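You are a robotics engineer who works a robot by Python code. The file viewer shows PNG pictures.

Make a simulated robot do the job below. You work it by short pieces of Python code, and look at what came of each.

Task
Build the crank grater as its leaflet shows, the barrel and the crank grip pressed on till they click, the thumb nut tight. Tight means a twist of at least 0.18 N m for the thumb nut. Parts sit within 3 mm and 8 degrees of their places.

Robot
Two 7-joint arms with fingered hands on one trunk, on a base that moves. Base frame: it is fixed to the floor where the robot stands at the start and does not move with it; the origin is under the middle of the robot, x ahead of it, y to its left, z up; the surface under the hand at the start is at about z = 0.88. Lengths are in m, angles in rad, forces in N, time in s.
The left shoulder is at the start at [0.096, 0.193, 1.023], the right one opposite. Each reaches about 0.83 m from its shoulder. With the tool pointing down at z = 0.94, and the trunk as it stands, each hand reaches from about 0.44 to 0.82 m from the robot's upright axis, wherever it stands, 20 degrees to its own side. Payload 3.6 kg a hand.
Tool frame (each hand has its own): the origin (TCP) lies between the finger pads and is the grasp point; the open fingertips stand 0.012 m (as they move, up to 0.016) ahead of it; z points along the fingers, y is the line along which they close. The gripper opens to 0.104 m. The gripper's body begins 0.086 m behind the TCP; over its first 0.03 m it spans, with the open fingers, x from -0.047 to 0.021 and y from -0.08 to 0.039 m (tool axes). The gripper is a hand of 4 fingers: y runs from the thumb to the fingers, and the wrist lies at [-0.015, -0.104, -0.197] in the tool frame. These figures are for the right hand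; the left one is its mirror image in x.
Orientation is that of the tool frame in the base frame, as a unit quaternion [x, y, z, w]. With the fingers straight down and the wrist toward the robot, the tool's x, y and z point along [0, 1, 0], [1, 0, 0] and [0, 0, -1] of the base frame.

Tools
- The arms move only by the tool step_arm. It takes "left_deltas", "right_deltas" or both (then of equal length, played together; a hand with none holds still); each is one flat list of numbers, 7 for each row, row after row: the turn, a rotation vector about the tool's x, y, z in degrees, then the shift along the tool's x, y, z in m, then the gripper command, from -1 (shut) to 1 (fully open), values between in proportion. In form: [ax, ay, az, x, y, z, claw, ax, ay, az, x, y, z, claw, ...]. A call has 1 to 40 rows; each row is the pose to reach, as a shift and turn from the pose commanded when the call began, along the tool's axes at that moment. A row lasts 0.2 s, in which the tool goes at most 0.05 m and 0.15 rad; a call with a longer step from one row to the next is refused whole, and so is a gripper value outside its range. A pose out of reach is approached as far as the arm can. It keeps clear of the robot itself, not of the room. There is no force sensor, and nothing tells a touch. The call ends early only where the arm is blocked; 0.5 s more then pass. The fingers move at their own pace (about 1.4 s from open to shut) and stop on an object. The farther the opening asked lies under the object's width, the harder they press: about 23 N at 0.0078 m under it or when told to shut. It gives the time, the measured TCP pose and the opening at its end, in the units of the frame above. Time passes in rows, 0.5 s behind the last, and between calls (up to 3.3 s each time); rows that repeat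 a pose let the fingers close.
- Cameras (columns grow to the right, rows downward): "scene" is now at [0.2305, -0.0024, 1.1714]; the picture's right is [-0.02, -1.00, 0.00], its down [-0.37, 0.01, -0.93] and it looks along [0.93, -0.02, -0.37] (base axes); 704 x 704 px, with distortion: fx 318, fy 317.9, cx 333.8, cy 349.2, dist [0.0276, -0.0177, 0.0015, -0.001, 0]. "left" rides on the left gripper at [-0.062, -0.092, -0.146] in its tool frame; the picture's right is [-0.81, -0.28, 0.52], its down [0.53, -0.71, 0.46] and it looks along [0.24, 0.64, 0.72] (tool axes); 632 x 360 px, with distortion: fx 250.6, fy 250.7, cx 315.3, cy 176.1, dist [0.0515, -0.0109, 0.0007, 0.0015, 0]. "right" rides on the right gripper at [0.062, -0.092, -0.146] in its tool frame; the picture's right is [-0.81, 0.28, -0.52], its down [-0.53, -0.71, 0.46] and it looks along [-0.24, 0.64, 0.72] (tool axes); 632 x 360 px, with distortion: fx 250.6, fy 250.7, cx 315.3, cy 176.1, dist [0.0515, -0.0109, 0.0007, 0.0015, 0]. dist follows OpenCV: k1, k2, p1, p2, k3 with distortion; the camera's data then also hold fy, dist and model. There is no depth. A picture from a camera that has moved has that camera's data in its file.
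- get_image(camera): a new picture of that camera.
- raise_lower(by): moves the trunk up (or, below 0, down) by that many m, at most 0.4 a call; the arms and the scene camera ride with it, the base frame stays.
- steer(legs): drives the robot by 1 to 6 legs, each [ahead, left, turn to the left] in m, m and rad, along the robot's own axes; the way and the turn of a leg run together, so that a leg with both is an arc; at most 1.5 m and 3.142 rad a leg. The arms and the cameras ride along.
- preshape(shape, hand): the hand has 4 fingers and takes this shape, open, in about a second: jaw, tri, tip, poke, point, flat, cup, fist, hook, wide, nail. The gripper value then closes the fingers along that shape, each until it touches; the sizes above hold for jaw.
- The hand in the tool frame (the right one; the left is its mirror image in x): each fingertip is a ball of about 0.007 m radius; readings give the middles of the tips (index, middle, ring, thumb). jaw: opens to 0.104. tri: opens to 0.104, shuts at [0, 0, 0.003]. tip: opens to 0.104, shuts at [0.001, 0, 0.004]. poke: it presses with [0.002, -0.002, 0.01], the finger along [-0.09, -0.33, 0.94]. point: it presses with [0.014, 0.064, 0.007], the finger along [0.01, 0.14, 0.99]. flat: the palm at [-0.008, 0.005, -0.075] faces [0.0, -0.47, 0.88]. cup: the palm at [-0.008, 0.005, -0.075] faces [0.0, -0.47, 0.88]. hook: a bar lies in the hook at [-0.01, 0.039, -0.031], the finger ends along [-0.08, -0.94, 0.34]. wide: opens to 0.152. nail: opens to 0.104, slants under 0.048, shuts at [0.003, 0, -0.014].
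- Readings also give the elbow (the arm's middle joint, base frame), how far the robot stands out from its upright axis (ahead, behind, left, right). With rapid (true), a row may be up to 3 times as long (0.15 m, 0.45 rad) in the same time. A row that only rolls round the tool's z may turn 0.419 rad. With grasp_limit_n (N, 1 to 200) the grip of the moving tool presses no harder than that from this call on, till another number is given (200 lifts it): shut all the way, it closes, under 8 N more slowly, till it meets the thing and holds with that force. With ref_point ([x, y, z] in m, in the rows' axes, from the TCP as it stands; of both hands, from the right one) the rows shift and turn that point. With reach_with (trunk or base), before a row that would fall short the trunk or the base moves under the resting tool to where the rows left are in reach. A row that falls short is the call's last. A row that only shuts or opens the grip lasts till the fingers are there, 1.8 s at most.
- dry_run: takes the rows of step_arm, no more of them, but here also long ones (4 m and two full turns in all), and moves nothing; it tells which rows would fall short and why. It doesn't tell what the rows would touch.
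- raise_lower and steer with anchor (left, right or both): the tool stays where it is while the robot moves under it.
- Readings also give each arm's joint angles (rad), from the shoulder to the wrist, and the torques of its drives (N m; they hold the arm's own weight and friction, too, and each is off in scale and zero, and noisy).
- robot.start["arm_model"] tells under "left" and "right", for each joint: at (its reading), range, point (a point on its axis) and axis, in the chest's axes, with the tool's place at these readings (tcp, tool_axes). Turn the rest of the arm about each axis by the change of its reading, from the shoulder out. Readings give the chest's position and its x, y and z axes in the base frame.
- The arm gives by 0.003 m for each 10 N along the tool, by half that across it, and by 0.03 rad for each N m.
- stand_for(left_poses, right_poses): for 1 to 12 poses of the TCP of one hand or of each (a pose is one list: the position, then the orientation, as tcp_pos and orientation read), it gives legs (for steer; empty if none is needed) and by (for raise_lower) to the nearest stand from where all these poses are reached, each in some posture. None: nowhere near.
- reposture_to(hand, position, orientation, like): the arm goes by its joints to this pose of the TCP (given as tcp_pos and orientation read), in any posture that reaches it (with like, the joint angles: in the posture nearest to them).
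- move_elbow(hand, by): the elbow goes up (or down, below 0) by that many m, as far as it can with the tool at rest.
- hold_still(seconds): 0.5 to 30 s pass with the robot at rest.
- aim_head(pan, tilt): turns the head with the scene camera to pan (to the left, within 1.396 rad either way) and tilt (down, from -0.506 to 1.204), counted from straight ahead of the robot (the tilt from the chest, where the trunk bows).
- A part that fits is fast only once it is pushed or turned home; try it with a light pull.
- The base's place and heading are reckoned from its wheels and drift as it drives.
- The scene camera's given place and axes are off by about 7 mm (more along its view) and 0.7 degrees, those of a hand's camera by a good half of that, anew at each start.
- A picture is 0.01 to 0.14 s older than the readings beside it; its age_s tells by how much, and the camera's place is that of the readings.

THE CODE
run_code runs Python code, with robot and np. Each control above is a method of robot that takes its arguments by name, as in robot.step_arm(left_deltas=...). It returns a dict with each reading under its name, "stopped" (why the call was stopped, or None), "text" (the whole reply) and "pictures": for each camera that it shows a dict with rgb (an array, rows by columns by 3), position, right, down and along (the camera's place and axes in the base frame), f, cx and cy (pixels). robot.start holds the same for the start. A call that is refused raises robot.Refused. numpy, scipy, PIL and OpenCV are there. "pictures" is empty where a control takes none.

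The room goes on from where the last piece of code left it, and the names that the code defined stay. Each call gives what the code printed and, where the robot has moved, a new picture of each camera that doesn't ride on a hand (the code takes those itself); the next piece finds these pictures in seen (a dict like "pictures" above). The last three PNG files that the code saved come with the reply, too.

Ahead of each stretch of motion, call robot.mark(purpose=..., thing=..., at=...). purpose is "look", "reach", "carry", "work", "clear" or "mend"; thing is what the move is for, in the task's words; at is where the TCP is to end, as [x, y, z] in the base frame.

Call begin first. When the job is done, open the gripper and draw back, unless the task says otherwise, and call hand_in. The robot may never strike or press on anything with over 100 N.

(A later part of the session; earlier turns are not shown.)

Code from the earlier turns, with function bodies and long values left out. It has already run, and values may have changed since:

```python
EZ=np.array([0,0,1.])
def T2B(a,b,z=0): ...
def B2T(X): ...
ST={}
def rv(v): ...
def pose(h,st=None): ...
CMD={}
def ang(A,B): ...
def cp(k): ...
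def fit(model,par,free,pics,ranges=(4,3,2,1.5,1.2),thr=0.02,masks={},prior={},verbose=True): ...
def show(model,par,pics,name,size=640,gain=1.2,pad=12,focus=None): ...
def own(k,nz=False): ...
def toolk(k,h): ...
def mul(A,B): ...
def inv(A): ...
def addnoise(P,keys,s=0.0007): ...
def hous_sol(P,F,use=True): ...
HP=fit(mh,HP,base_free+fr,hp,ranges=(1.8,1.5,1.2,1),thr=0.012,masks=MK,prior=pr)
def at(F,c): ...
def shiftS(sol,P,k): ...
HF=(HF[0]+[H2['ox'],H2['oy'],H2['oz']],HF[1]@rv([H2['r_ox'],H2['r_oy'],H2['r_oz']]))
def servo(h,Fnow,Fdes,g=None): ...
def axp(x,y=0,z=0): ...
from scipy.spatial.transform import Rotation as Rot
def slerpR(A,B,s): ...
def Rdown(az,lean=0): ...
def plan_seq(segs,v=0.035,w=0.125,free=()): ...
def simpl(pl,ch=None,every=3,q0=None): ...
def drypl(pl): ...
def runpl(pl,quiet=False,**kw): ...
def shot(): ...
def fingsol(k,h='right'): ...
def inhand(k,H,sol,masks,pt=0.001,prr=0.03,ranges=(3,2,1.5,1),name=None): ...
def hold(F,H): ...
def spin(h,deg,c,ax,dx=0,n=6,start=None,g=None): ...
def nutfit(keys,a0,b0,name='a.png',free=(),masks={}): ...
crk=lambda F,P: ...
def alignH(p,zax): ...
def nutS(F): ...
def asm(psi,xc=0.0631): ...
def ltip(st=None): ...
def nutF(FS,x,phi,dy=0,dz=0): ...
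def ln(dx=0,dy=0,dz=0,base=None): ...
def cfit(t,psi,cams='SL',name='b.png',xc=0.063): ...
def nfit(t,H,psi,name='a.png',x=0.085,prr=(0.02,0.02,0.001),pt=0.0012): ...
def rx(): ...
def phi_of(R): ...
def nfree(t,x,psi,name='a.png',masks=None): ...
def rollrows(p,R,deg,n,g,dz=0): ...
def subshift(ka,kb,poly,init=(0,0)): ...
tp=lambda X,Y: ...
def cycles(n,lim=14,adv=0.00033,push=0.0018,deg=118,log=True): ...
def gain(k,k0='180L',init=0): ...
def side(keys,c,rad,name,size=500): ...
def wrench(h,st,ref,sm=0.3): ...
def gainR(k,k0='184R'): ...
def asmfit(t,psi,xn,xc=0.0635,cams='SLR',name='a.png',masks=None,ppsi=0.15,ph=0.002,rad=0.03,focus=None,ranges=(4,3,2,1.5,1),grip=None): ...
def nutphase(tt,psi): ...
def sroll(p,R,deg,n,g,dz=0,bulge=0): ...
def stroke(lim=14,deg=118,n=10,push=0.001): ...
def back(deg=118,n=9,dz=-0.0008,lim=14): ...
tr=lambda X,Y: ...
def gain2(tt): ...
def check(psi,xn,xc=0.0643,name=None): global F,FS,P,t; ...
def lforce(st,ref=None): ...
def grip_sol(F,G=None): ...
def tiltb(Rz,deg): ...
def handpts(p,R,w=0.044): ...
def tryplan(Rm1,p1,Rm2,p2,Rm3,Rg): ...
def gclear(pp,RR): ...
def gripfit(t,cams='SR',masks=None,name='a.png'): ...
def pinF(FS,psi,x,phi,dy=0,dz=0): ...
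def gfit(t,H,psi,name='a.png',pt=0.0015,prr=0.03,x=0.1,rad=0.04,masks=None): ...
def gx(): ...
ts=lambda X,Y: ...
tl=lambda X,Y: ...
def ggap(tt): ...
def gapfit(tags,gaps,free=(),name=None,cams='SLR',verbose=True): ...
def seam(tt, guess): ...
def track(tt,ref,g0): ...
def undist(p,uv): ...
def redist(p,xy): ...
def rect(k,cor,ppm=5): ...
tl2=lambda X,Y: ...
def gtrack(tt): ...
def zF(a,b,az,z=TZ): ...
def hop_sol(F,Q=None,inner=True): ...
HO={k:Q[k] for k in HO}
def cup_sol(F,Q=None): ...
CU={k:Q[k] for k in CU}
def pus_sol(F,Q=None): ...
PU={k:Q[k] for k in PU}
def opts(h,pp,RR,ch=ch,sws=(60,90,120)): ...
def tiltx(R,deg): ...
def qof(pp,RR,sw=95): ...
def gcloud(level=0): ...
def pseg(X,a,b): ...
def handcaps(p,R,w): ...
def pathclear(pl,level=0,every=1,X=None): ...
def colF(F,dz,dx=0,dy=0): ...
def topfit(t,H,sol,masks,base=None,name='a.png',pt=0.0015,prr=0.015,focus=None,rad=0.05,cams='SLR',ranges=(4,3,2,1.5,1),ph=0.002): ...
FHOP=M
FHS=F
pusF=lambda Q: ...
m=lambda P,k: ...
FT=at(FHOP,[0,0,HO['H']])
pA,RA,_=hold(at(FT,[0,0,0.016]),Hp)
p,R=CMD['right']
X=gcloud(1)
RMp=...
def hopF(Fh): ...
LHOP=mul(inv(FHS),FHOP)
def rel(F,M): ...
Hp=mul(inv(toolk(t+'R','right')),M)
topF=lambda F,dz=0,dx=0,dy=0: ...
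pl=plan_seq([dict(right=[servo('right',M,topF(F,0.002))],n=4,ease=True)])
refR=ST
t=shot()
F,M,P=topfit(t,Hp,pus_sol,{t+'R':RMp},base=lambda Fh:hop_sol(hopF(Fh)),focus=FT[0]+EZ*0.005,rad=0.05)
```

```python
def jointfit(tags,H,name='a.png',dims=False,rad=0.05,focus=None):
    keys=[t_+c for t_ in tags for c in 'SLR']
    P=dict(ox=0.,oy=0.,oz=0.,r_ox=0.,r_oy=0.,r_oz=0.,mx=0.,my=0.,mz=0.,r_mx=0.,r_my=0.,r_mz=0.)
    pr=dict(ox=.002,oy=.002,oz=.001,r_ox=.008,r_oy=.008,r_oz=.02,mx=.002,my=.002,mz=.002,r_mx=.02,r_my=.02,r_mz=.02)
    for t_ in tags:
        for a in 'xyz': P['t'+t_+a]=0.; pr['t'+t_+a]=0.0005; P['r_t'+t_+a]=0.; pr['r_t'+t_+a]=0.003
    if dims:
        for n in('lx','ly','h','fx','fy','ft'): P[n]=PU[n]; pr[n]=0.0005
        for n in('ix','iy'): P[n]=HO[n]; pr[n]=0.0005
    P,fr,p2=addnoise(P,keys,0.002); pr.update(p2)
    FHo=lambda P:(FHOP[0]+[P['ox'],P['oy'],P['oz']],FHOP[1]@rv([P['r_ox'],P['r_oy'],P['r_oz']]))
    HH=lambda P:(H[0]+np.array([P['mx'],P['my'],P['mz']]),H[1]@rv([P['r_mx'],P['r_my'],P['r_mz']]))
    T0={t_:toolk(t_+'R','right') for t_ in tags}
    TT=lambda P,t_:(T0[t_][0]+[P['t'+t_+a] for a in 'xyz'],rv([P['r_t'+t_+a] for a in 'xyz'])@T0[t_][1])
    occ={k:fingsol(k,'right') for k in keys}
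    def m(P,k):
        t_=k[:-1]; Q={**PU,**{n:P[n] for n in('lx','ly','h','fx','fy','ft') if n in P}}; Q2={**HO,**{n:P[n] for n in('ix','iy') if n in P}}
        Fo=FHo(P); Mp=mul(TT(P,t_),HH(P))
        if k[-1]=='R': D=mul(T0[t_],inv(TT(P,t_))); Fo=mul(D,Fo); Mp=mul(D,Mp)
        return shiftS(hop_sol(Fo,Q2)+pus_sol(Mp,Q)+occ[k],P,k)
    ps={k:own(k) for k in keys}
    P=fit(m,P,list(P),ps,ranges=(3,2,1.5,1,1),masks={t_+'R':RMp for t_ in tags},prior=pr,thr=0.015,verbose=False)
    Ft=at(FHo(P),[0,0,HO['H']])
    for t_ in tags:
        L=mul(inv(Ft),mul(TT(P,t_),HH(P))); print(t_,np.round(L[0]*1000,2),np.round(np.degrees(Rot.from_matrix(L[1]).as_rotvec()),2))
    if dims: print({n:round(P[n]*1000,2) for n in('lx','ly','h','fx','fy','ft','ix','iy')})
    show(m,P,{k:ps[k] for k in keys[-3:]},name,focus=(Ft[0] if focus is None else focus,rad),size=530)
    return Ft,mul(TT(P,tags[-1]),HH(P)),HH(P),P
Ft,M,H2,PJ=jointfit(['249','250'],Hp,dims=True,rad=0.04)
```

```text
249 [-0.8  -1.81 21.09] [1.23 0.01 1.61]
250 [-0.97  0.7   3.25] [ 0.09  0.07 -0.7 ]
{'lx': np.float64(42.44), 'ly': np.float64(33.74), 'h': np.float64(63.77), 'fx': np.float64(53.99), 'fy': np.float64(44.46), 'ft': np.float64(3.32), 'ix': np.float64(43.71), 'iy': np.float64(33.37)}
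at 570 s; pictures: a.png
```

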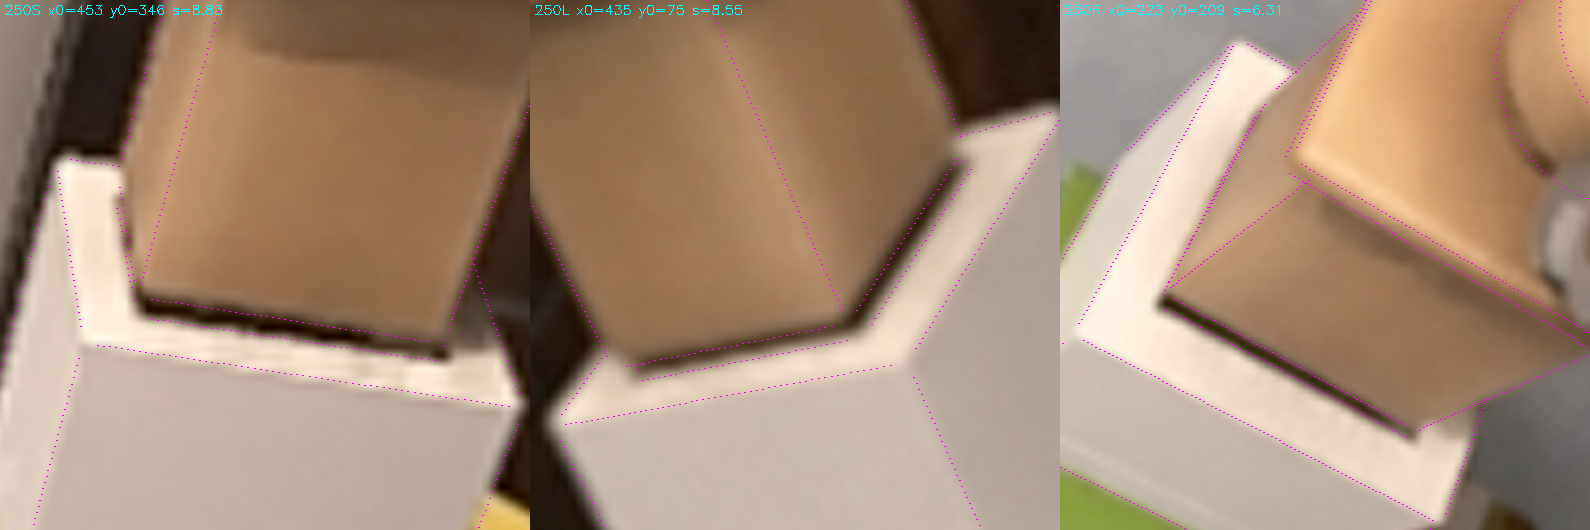

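```python
Hp=H2
p,R=CMD['right']; Rc=Ft[1]; R2=rv(Rc[:,2]*np.radians(0.5))@R
pl=plan_seq([dict(right=[(p+Rc@np.array([0.0011,-0.0002,-0.0015]),R2,-1)],n=2),dict(right=[(p+Rc@np.array([0.0011,-0.0002,-0.007]),R2,-1)],n=4)])
r=runpl(pl,grasp_limit_n=15)
print(wrench('right',ST,refR)[:2])
t=shot()
Ft_,M,H3,PJ=jointfit([t],Hp,rad=0.04)
```

```text
left T [0.3302 0.4995 1.1998] cmd-meas mm [-0.2  0.5  0.2] 0.52deg w 0.0 q [1.672, 0.62, -0.85, 1.702, 1.482, -1.059, -0.091] elb [-0.014  0.741  1.182] leaf 0.202
right T [0.3558 0.2296 1.2   ] cmd-meas mm [-0.3 -0.4 -5. ] 0.30deg w 0.0208 q [2.459, 1.045, -1.656, 2.011, -1.831, 1.593, -1.895] elb [ 0.156 -0.051  1.322] leaf 0.495
(array([ 2.2, -0.6, -5.4]), array([0.11, 0.12, 0.07]))
251 [ 2.13 -0.79 -0.94] [ 0.   -9.05 -1.79]
at 572 s; pictures: scene, a.png
```

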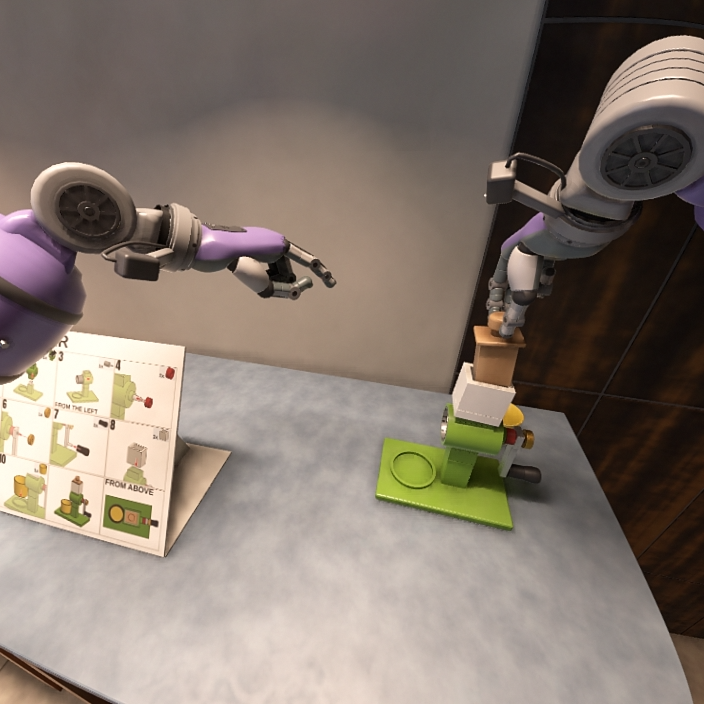

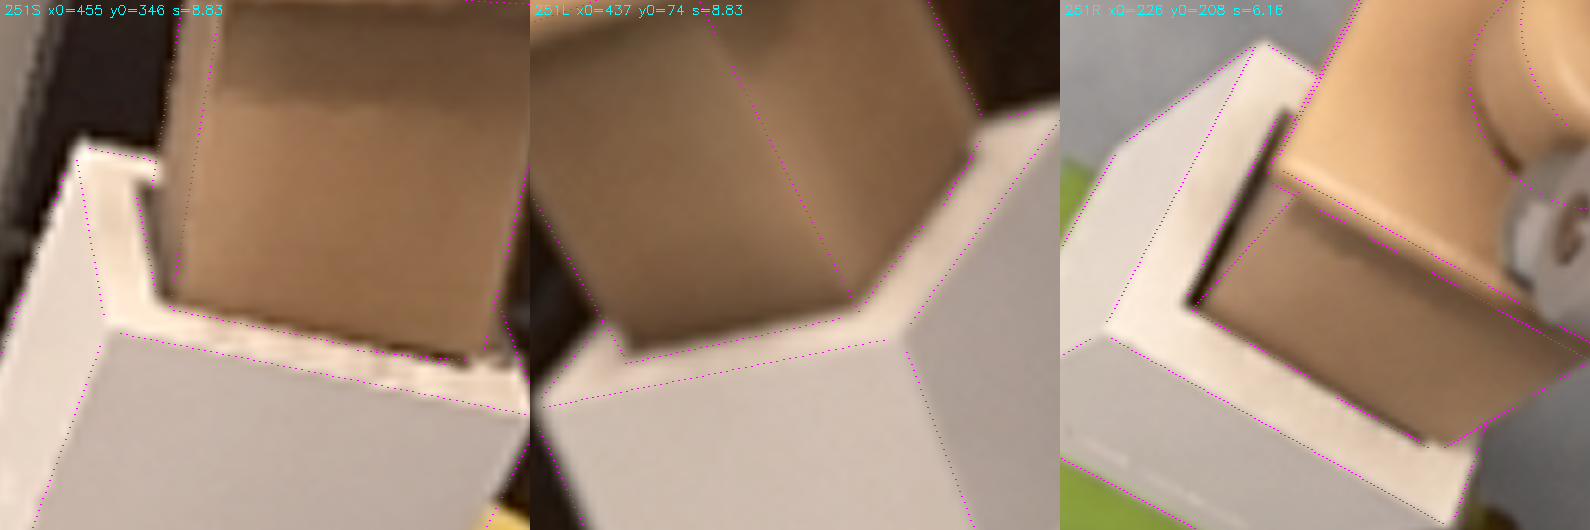

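```python
def fit3(t,H,Lh,name='a.png',rad=0.09,focus=None,pH=(0.004,0.06),pL=(0.003,0.06),ranges=(5,4,3,2,1.5,1),cams='SLR'):
    keys=[t+c for c in cams]; M0=mul(toolk(t+'R','right'),H) if H is not None else None
    P={};pr={}
    for pre,(a_,b_) in dict(o=(0.002,0.01),h=pL,m=pH).items():
        for a in 'xyz': P[pre+a]=0.; P['r_'+pre+a]=0.; pr[pre+a]=a_; pr['r_'+pre+a]=b_
    P,fr,p2=addnoise(P,keys,0.002); pr.update(p2)
    D=lambda F,P,pre:(F[0]+np.array([P[pre+a] for a in 'xyz']),F[1]@rv([P['r_'+pre+a] for a in 'xyz']))
    FH=lambda P:D(HF,P,'o'); FO=lambda P:D(mul(FH(P),Lh),P,'h'); FM=lambda P:D(M0,P,'m')
    occ={k:fingsol(k,'right') for k in keys}
    m=lambda P,k:shiftS(hous_sol(HP,FH(P))+hop_sol(FO(P))+pus_sol(FM(P))+occ[k],P,k)
    ps={k:own(k) for k in keys}; P=fit(m,P,list(P),ps,ranges=ranges,masks={t+'R':RMp},prior=pr,thr=0.015,verbose=False)
    f=lambda L:(np.round(L[0]*1000,2),np.round(np.degrees(Rot.from_matrix(L[1]).as_rotvec()),2))
    F,O,M=FH(P),FO(P),FM(P)
    print(t,'housing',*f(mul(inv(HF),F))); print('  hopper vs seat',*f(mul(inv(hopF(F)),O))); print('  pusher vs hopper top',*f(mul(inv(at(O,[0,0,HO['H']])),M)),' vs seated top',*f(mul(inv(topF(F)),M)))
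    if name: show(m,P,ps,name,focus=(FT[0]-EZ*0.02 if focus is None else focus,rad),size=530)
    return F,O,M,P
PU['lx']=0.0425; PU['ly']=0.0327
F,O,M,P=fit3(t,H3,mul(LHOP,(np.array([0,0,0.002]),rv([0,0.06,0]))),rad=0.11)
```

```text
251 housing [0.05 0.71 0.67] [ 0.05 -0.02 -0.11]
  hopper vs seat [-0.12  0.46  0.84] [-0.19  4.43  0.16]
  pusher vs hopper top [ 3.38 -0.22 -2.18] [ -0.19 -10.57  -1.83]  vs seated top [ 7.77  0.44 -1.77] [-0.43 -6.15 -1.64]
at 572 s; pictures: a.png
```

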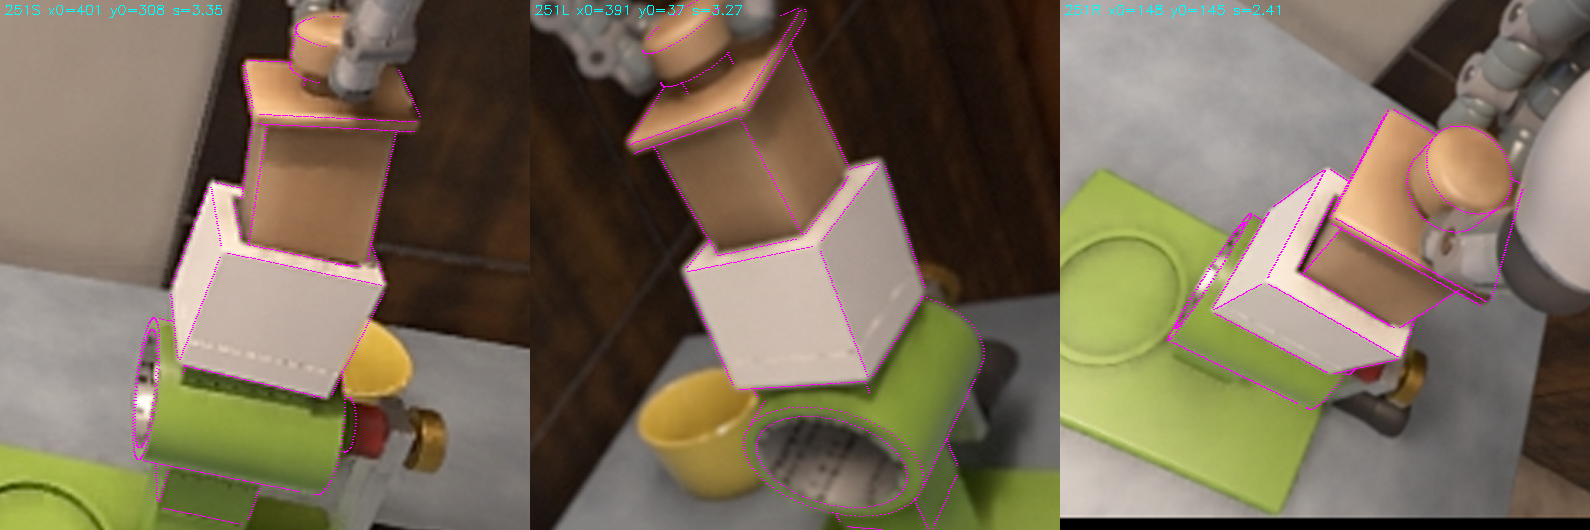

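```python
Hp=mul(inv(toolk(t+'R','right')),M)
p,R=CMD['right']; pm,Rm=pose('right')
robot.mark(purpose='mend',thing='pusher',at=[float(x) for x in hold(topF(F,0.006),Hp)[0]])
pt_,Rt_,_=hold(topF(F,0.006,-0.0005),Hp)
print(B2T(pt_),ang(R,Rt_))
pl=plan_seq([dict(right=[(pm+EZ*0.006,R,-1)],n=3),dict(right=[(pt_,Rt_,-1)],n=4,ease=True)])
r=runpl(pl,grasp_limit_n=15); refR=ST
t=shot()
F,O,M,P=fit3(t,Hp,LHOP,rad=0.09,pH=(0.003,0.04),pL=(0.002,0.04))
```

```text
[0.3551 0.2279 1.2076] 0.10989431804959211
left T [0.3306 0.4993 1.2   ] cmd-meas mm [-0.6  0.7  0. ] 0.52deg w 0.0 q [1.672, 0.62, -0.848, 1.702, 1.482, -1.059, -0.091] elb [-0.014  0.741  1.182] leaf 0.203
right T [0.356  0.2277 1.2096] cmd-meas mm [-1.   0.2 -2. ] 0.25deg w 0.0196 q [2.45, 1.119, -1.613, 2.028, -1.803, 1.517, -1.915] elb [ 0.144 -0.069  1.313] leaf 0.520
252 housing [0.99 0.73 0.48] [ 0.15 -0.57 -0.17]
  hopper vs seat [ 0.97  0.2  -0.22] [-0.41  0.72  0.14]
  pusher vs hopper top [-7.02  0.19  8.52] [0.66 4.78 3.89]  vs seated top [-5.19  0.87  8.38] [0.27 5.51 4.01]
at 573 s; pictures: scene, a.png
```

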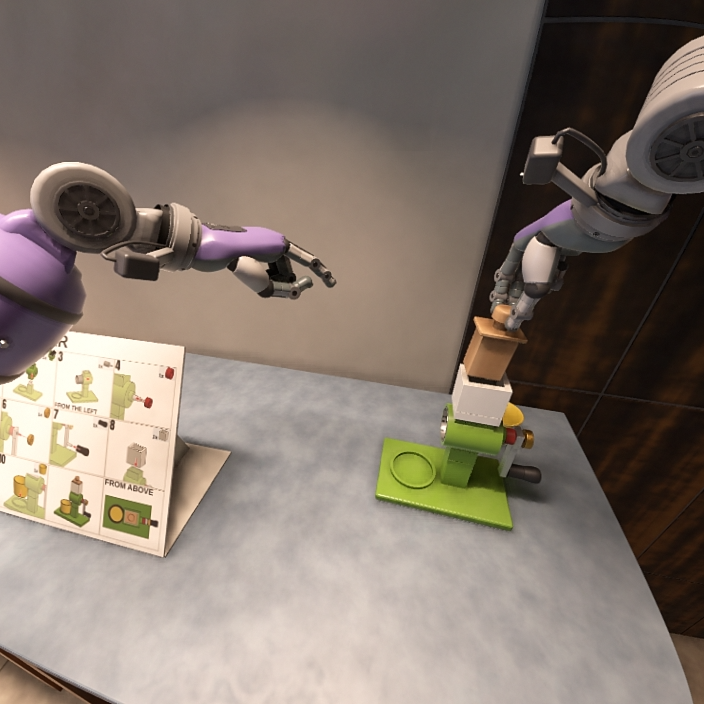

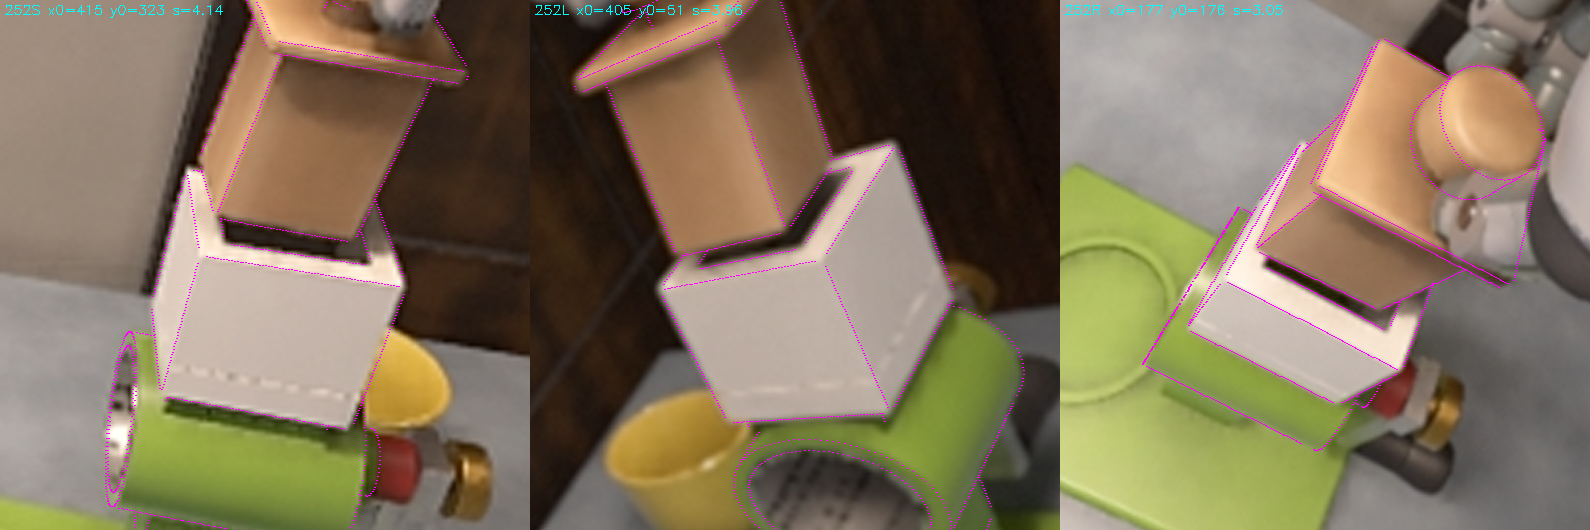

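```python
Hp=mul(inv(toolk(t+'R','right')),M)
Ot=at(O,[0,0,HO['H']]); Ot=(Ot[0],topF(F)[1])
def pz(O_,x,y,z,rx,ry): return (O_[0]+O_[1]@np.array([x,y,z])/1000,O_[1]@rv(np.radians([rx,ry,0])))
robot.mark(purpose='carry',thing='pusher',at=[float(x) for x in hold(pz(Ot,0,0,-64,0,0),Hp)[0]])
pl=plan_seq([dict(right=[servo('right',M,pz(Ot,-2,2,5,5.5,5.5))],n=4,ease=True)])
simpl(pl)
r=runpl(pl,grasp_limit_n=15); refR=ST
t=shot()
F,O,M,P=fit3(t,Hp,LHOP,rad=0.06,focus=FT[0],pH=(0.002,0.02),pL=(0.001,0.01))
```

```text
0  | r [0.35 0.23 1.21] [ 2.4  1.1 -1.6  2.1 -1.8  1.5 -1.9] e0.000 elb[ 0.14 -0.07  1.31] leaf 0.396 | arms 0.214
3  | r [0.35 0.22 1.2 ] [ 2.5  1.1 -1.6  2.1 -1.9  1.5 -1.8] e0.000 elb[ 0.14 -0.08  1.31] leaf 0.397 | arms 0.212
left T [0.3304 0.4991 1.2001] cmd-meas mm [-0.4  0.9 -0.1] 0.52deg w 0.0 q [1.672, 0.62, -0.848, 1.702, 1.482, -1.059, -0.091] elb [-0.014  0.741  1.182] leaf 0.203
right T [0.3495 0.2231 1.2044] cmd-meas mm [-0.9 -0.1 -0.9] 0.25deg w 0.0196 q [2.452, 1.148, -1.623, 2.142, -1.908, 1.548, -1.782] elb [ 0.139 -0.076  1.309] leaf 0.513
253 housing [-0.01  1.01  0.53] [-0.08 -0.09  0.07]
  hopper vs seat [ 0.86  0.2  -0.25] [-0.21  0.15 -0.16]
  pusher vs hopper top [-2.7  -0.45  3.36] [ 2.53  6.07 -0.04]  vs seated top [-1.67 -0.02  3.11] [ 2.33  6.22 -0.21]
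at 575 s; pictures: scene, a.png
```

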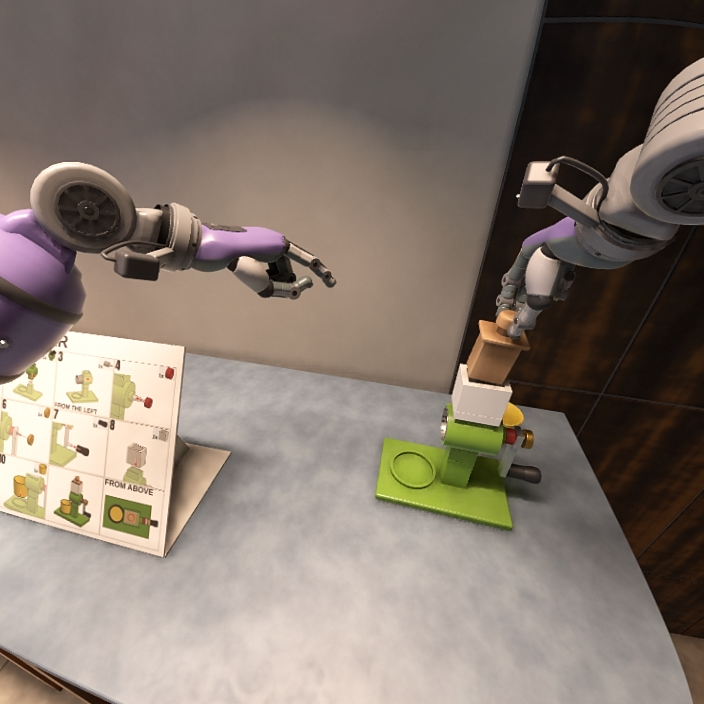

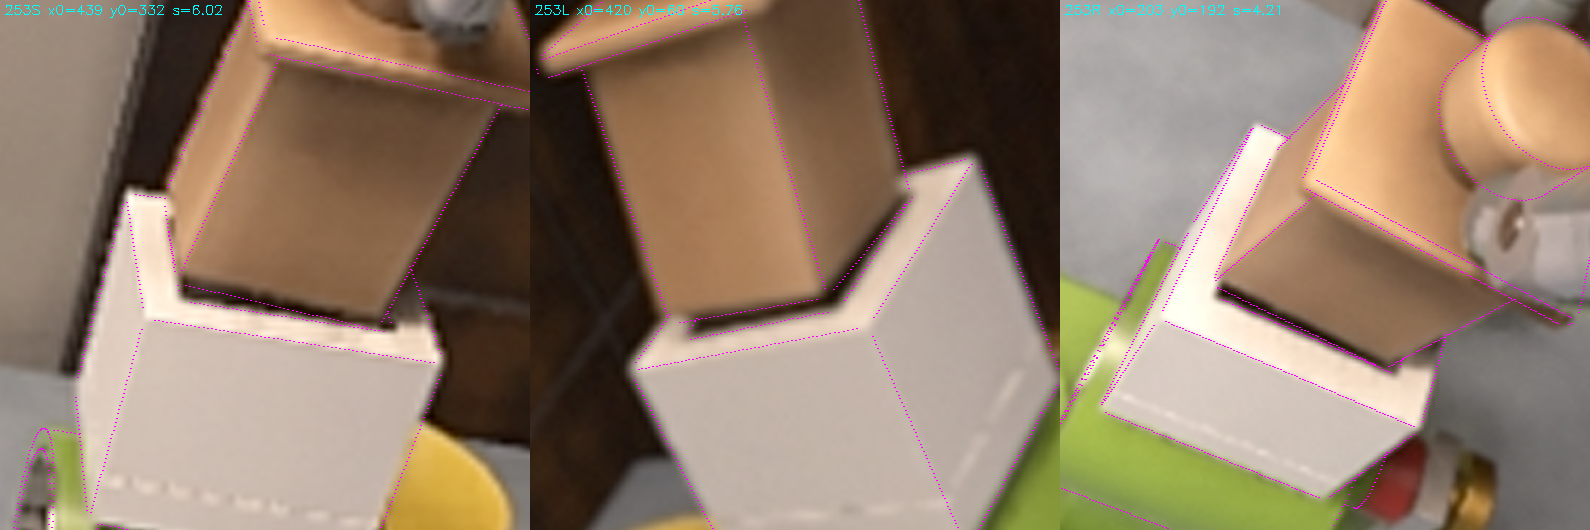

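```python
F,O,M,P=fit3(t,Hp,mul(LHOP,(np.array([0.0008,0.0002,-0.0002]),np.eye(3))),rad=0.04,focus=FT[0],pH=(0.001,0.01),pL=(0.001,0.005),ranges=(2,1.5,1,1))
```

```text
253 housing [0.12 0.7  0.42] [-0.13 -0.04 -0.07]
  hopper vs seat [ 0.98  0.29 -0.47] [-0.08  0.1  -0.07]
  pusher vs hopper top [-2.35  0.86  4.61] [5.23 5.22 0.02]  vs seated top [-1.26  1.24  4.14] [ 5.15  5.32 -0.06]
at 575 s; pictures: a.png
```

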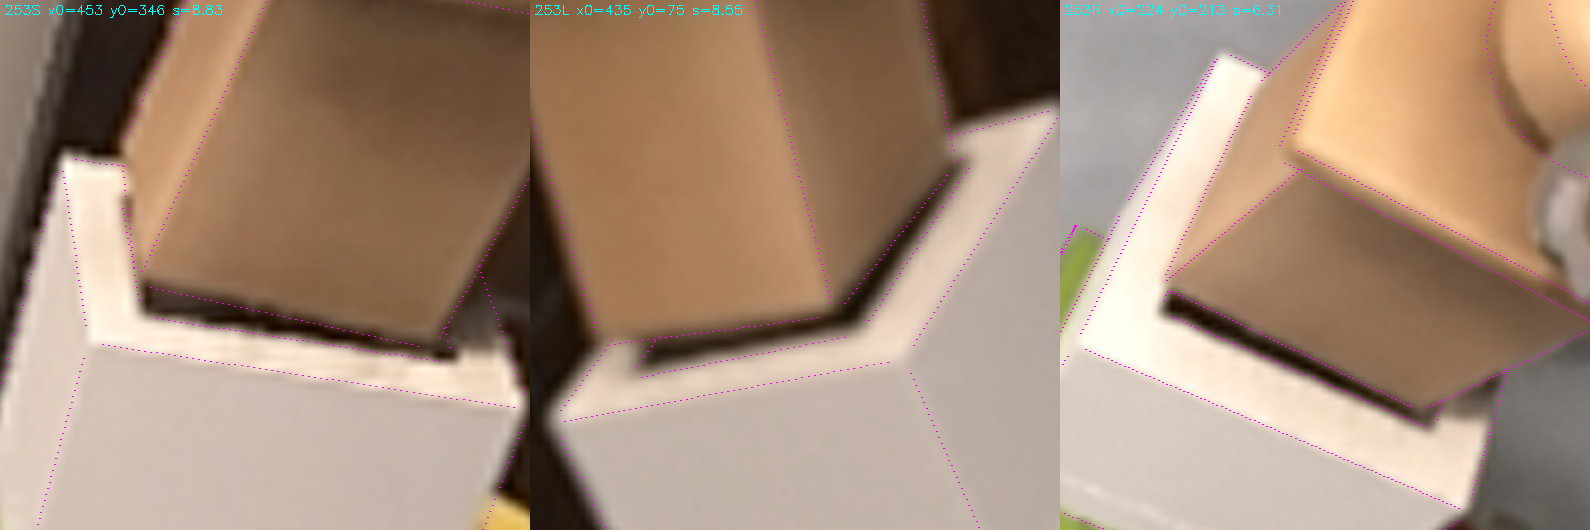

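```python
Hp=mul(inv(toolk(t+'R','right')),M); Ot=at(O,[0,0,HO['H']]); LH2=mul(inv(F),O)
sv=lambda *a:servo('right',M,pz(Ot,*a))
pl=plan_seq([dict(right=[sv(-1.8,1.6,1.3,5.3,5.3)],n=2),dict(right=[sv(0.9,-0.9,0.3,5.3,5.3)],n=2),dict(right=[sv(0.5,-0.5,-5,4,4)],n=3)])
r=runpl(pl,grasp_limit_n=15)
print(wrench('right',ST,refR)[:2])
t=shot()
F,O,M,P=fit3(t,Hp,LH2,rad=0.06,focus=FT[0],pH=(0.002,0.02),pL=(0.001,0.02),ranges=(3,2,1.5,1,1))
```

```text
left T [0.3306 0.4993 1.2   ] cmd-meas mm [-0.6  0.7  0. ] 0.37deg w 0.0 q [1.672, 0.62, -0.85, 1.702, 1.482, -1.059, -0.091] elb [-0.014  0.741  1.182] leaf 0.202
right T [0.3502 0.2212 1.1957] cmd-meas mm [-1.1  0.8 -1.4] 0.40deg w 0.0197 q [2.436, 1.143, -1.63, 2.14, -1.916, 1.553, -1.787] elb [ 0.141 -0.074  1.307] leaf 0.507
(array([ 1.3, -0.3, -0.5]), array([0.19, 0.26, 0.16]))
254 housing [-0.24  0.38 -0.24] [-0.1   0.3   0.23]
  hopper vs seat [0.22 0.12 0.1 ] [-0.   -0.14 -0.48]
  pusher vs hopper top [-0.02  0.67 -4.46] [ 4.4   4.13 -0.86]  vs seated top [ 0.06  0.79 -4.37] [ 4.41  3.97 -1.33]
at 576 s; pictures: scene, a.png
```

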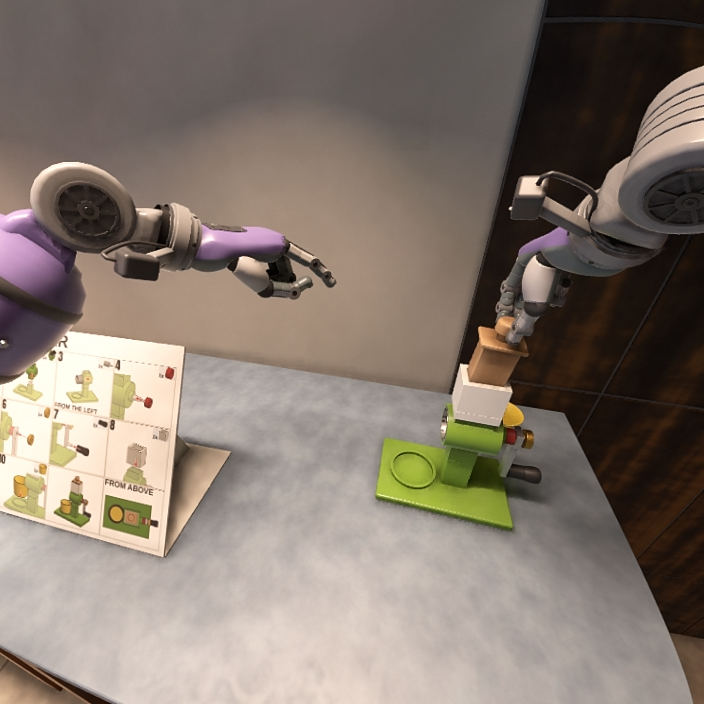

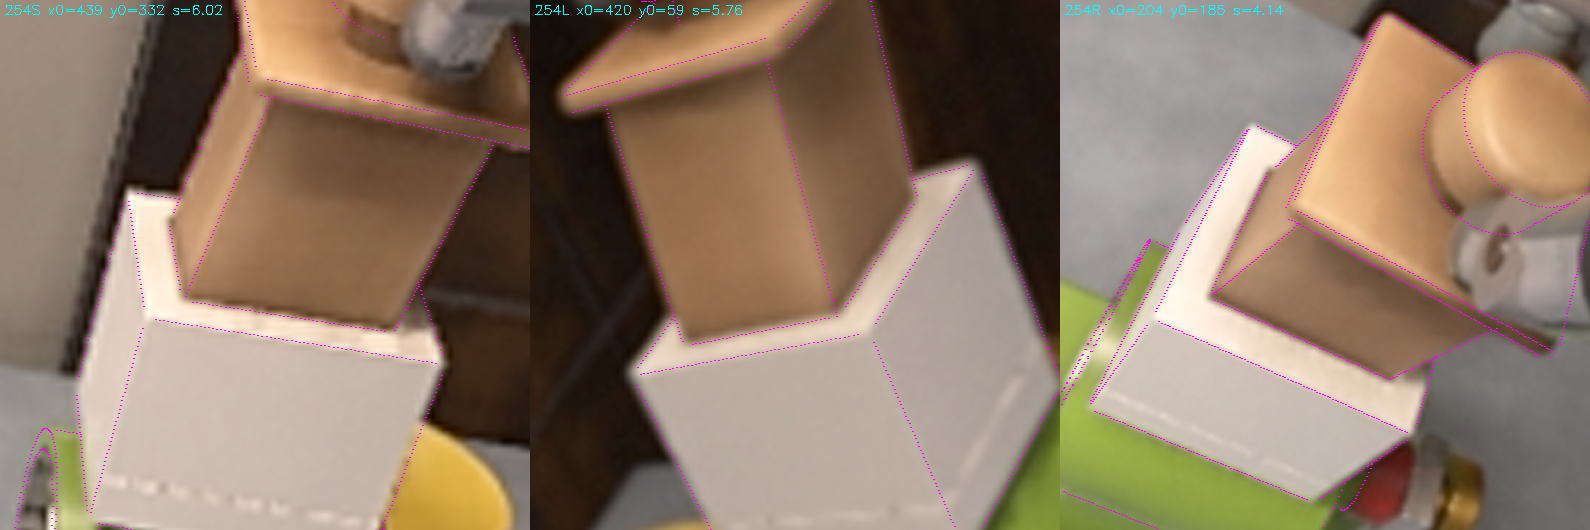

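```python
Hp=mul(inv(toolk(t+'R','right')),M); Ot=topF(F); LH2=mul(inv(F),O)
Mx=(M[0]+Ot[1]@np.array([0,-0.0004,0]),M[1])
sv=lambda *a:servo('right',Mx,pz(Ot,*a))
pl=plan_seq([dict(right=[sv(0,0,-9,0.5,0.5)],n=3),dict(right=[sv(0,0,-42,0,0)],n=5),dict(right=[sv(0,0,-51,0,0)],n=3)])
r=runpl(pl,grasp_limit_n=15)
print(wrench('right',ST,refR)[:2])
t=shot()
F,O,M,P=fit3(t,Hp,LH2,rad=0.07,focus=FT[0],pH=(0.002,0.02),pL=(0.001,0.02),ranges=(3,2,1.5,1,1))
```

```text
left T [0.3306 0.4993 1.2   ] cmd-meas mm [-0.6  0.7  0. ] 0.37deg w 0.0 q [1.655, 0.62, -0.853, 1.698, 1.48, -1.049, -0.099] elb [-0.018  0.741  1.185] leaf 0.205
right T [0.3563 0.2274 1.1494] cmd-meas mm [-0.9  0.9 -1. ] 0.41deg w 0.0197 q [2.33, 1.096, -1.681, 2.1, -1.955, 1.522, -1.799] elb [ 0.153 -0.061  1.302] leaf 0.475
(array([ 2.6, -2.8,  1.2]), array([0.45, 0.46, 0.17]))
255 housing [ 0.62  1.77 -0.71] [-0.04  0.13 -0.1 ]
  hopper vs seat [ 0.34  0.13 -0.09] [-0.21 -0.09  0.09]
  pusher vs hopper top [ -0.82  -1.97 -48.18] [ 0.48  0.09 -0.48]  vs seated top [ -0.5   -1.79 -48.26] [ 0.28  0.01 -0.38]
at 579 s; pictures: scene, a.png
```

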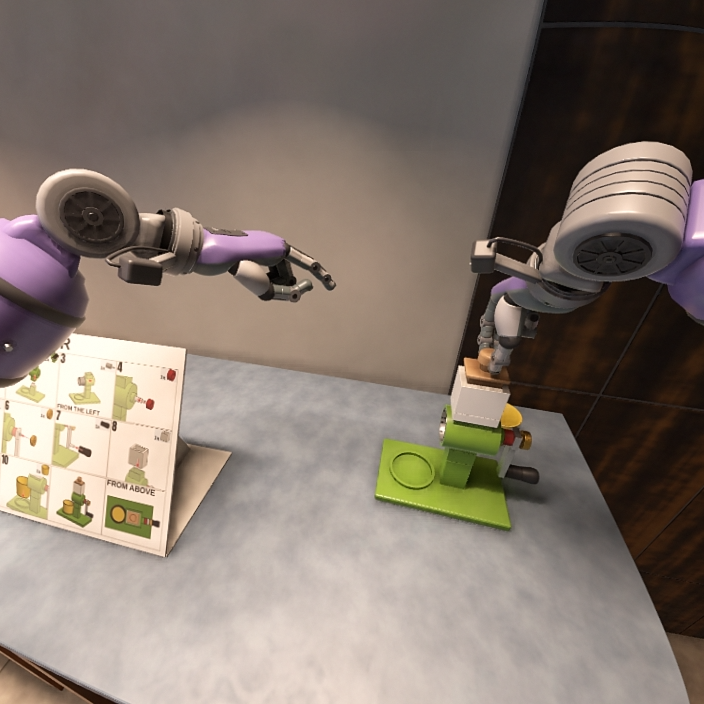

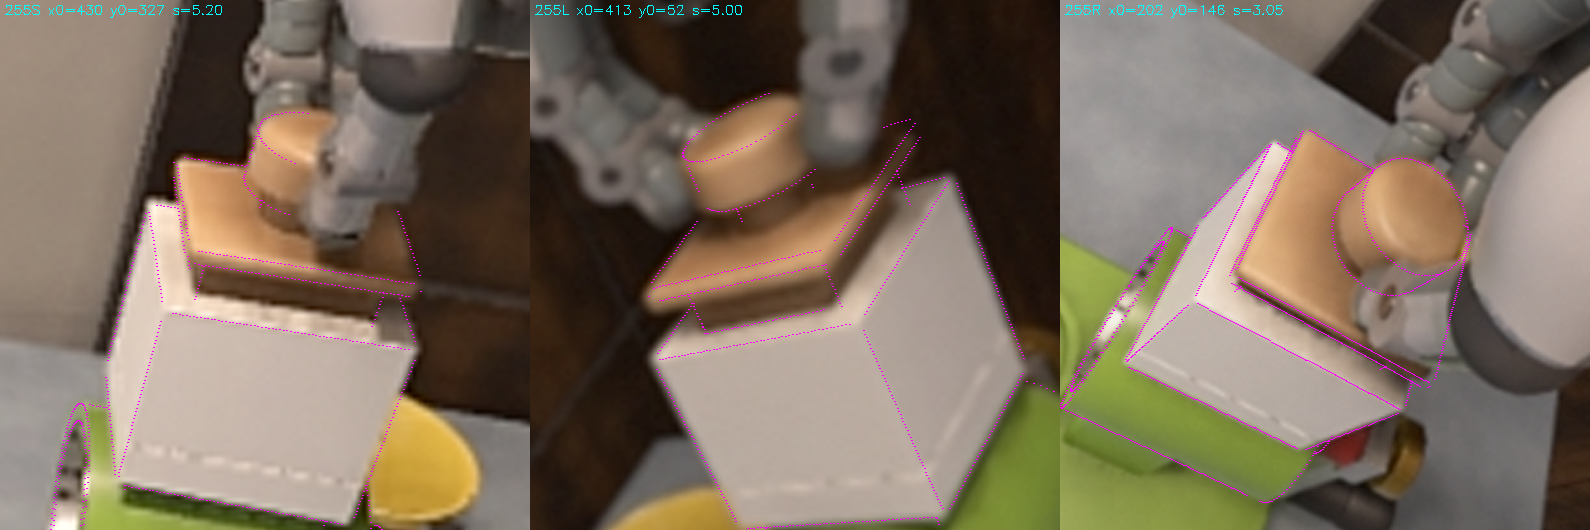

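```python
refR=ST
p,R=CMD['right']
pl=plan_seq([dict(right=[(p+Ot[1]@np.array([0,0.0006,-0.0155]),R,-1)],n=5)])
r=runpl(pl,grasp_limit_n=15)
print(wrench('right',ST,refR)[:2])
t=shot()
F,O,M,P=fit3(t,Hp,LH2,rad=0.07,focus=FT[0],pH=(0.002,0.02),pL=(0.001,0.02),ranges=(3,2,1.5,1,1))
```

```text
left T [0.3298 0.4981 1.2006] cmd-meas mm [ 0.2  1.9 -0.6] 0.52deg w 0.0 q [1.653, 0.62, -0.855, 1.698, 1.48, -1.049, -0.099] elb [-0.018  0.742  1.184] leaf 0.203
right T [0.3561 0.2282 1.1377] cmd-meas mm [-0.2  0.3 -4.8] 0.56deg w 0.0201 q [2.302, 1.103, -1.691, 2.114, -1.988, 1.501, -1.78] elb [ 0.153 -0.061  1.297] leaf 0.469
(array([ 0. ,  0.1, -6.6]), array([-0.01,  0.04,  0.  ]))
256 housing [ 0.27  0.37 -0.45] [-0.21  0.11  0.1 ]
  hopper vs seat [ 0.57  0.12 -0.36] [-0.25 -0.08  0.02]
  pusher vs hopper top [  0.36   0.93 -62.06] [ 0.63 -0.38 -0.89]  vs seated top [  0.93   1.04 -62.42] [ 0.38 -0.46 -0.87]
at 580 s; pictures: scene, a.png
```

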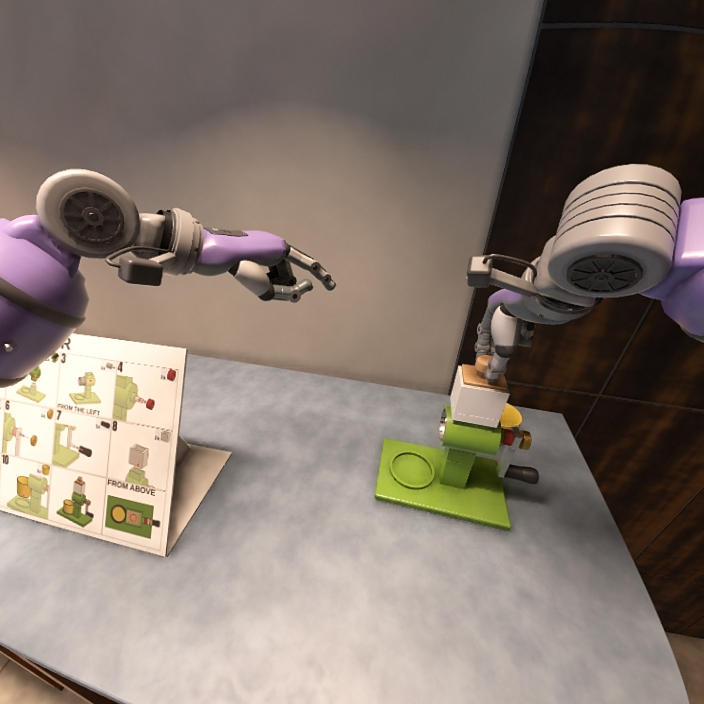

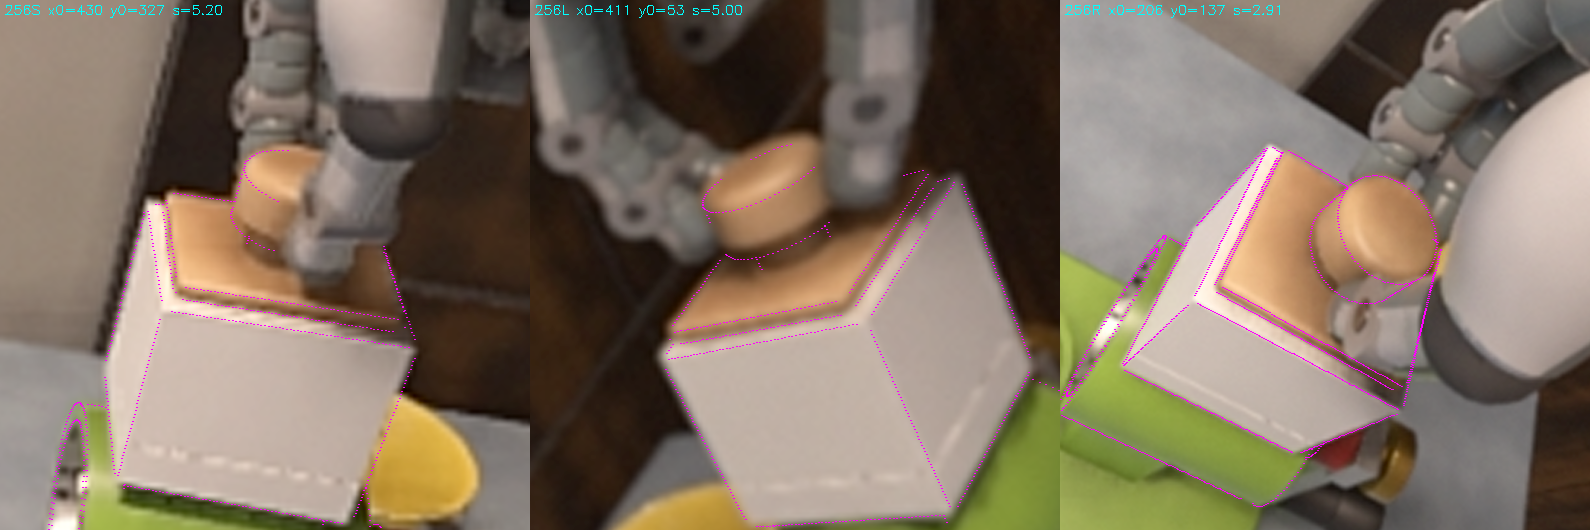

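```python
side([t+'S',t+'L',t+'R'],FT[0]+FT[1]@np.array([-0.02,-0.015,0.003]),0.025,'a.png',size=530)
```

```text
at 580 s; pictures: a.png
```

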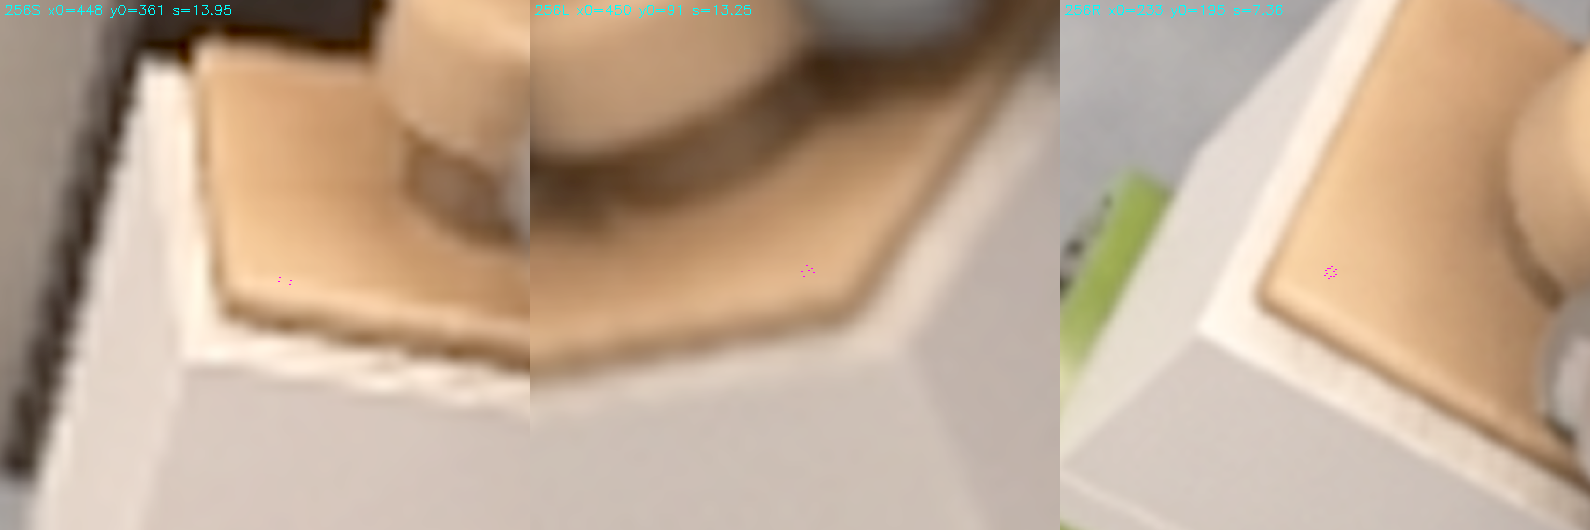

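```python
FHS2=F
c0=axp(-0.0674,0,0); print(B2T(c0))
keys=['256S','252S','252R','251R','249R','256R','256L']
side(keys[:6],np.array([c0[0],c0[1],0.895]),0.06,'a.png',size=500)
side(['256L','256S'],T2B(CU['a'],CU['b'],0.92),0.07,'b.png',size=500)
```

```text
[0.3558 0.3012 1.0181]
at 580 s; pictures: a.png, b.png
```

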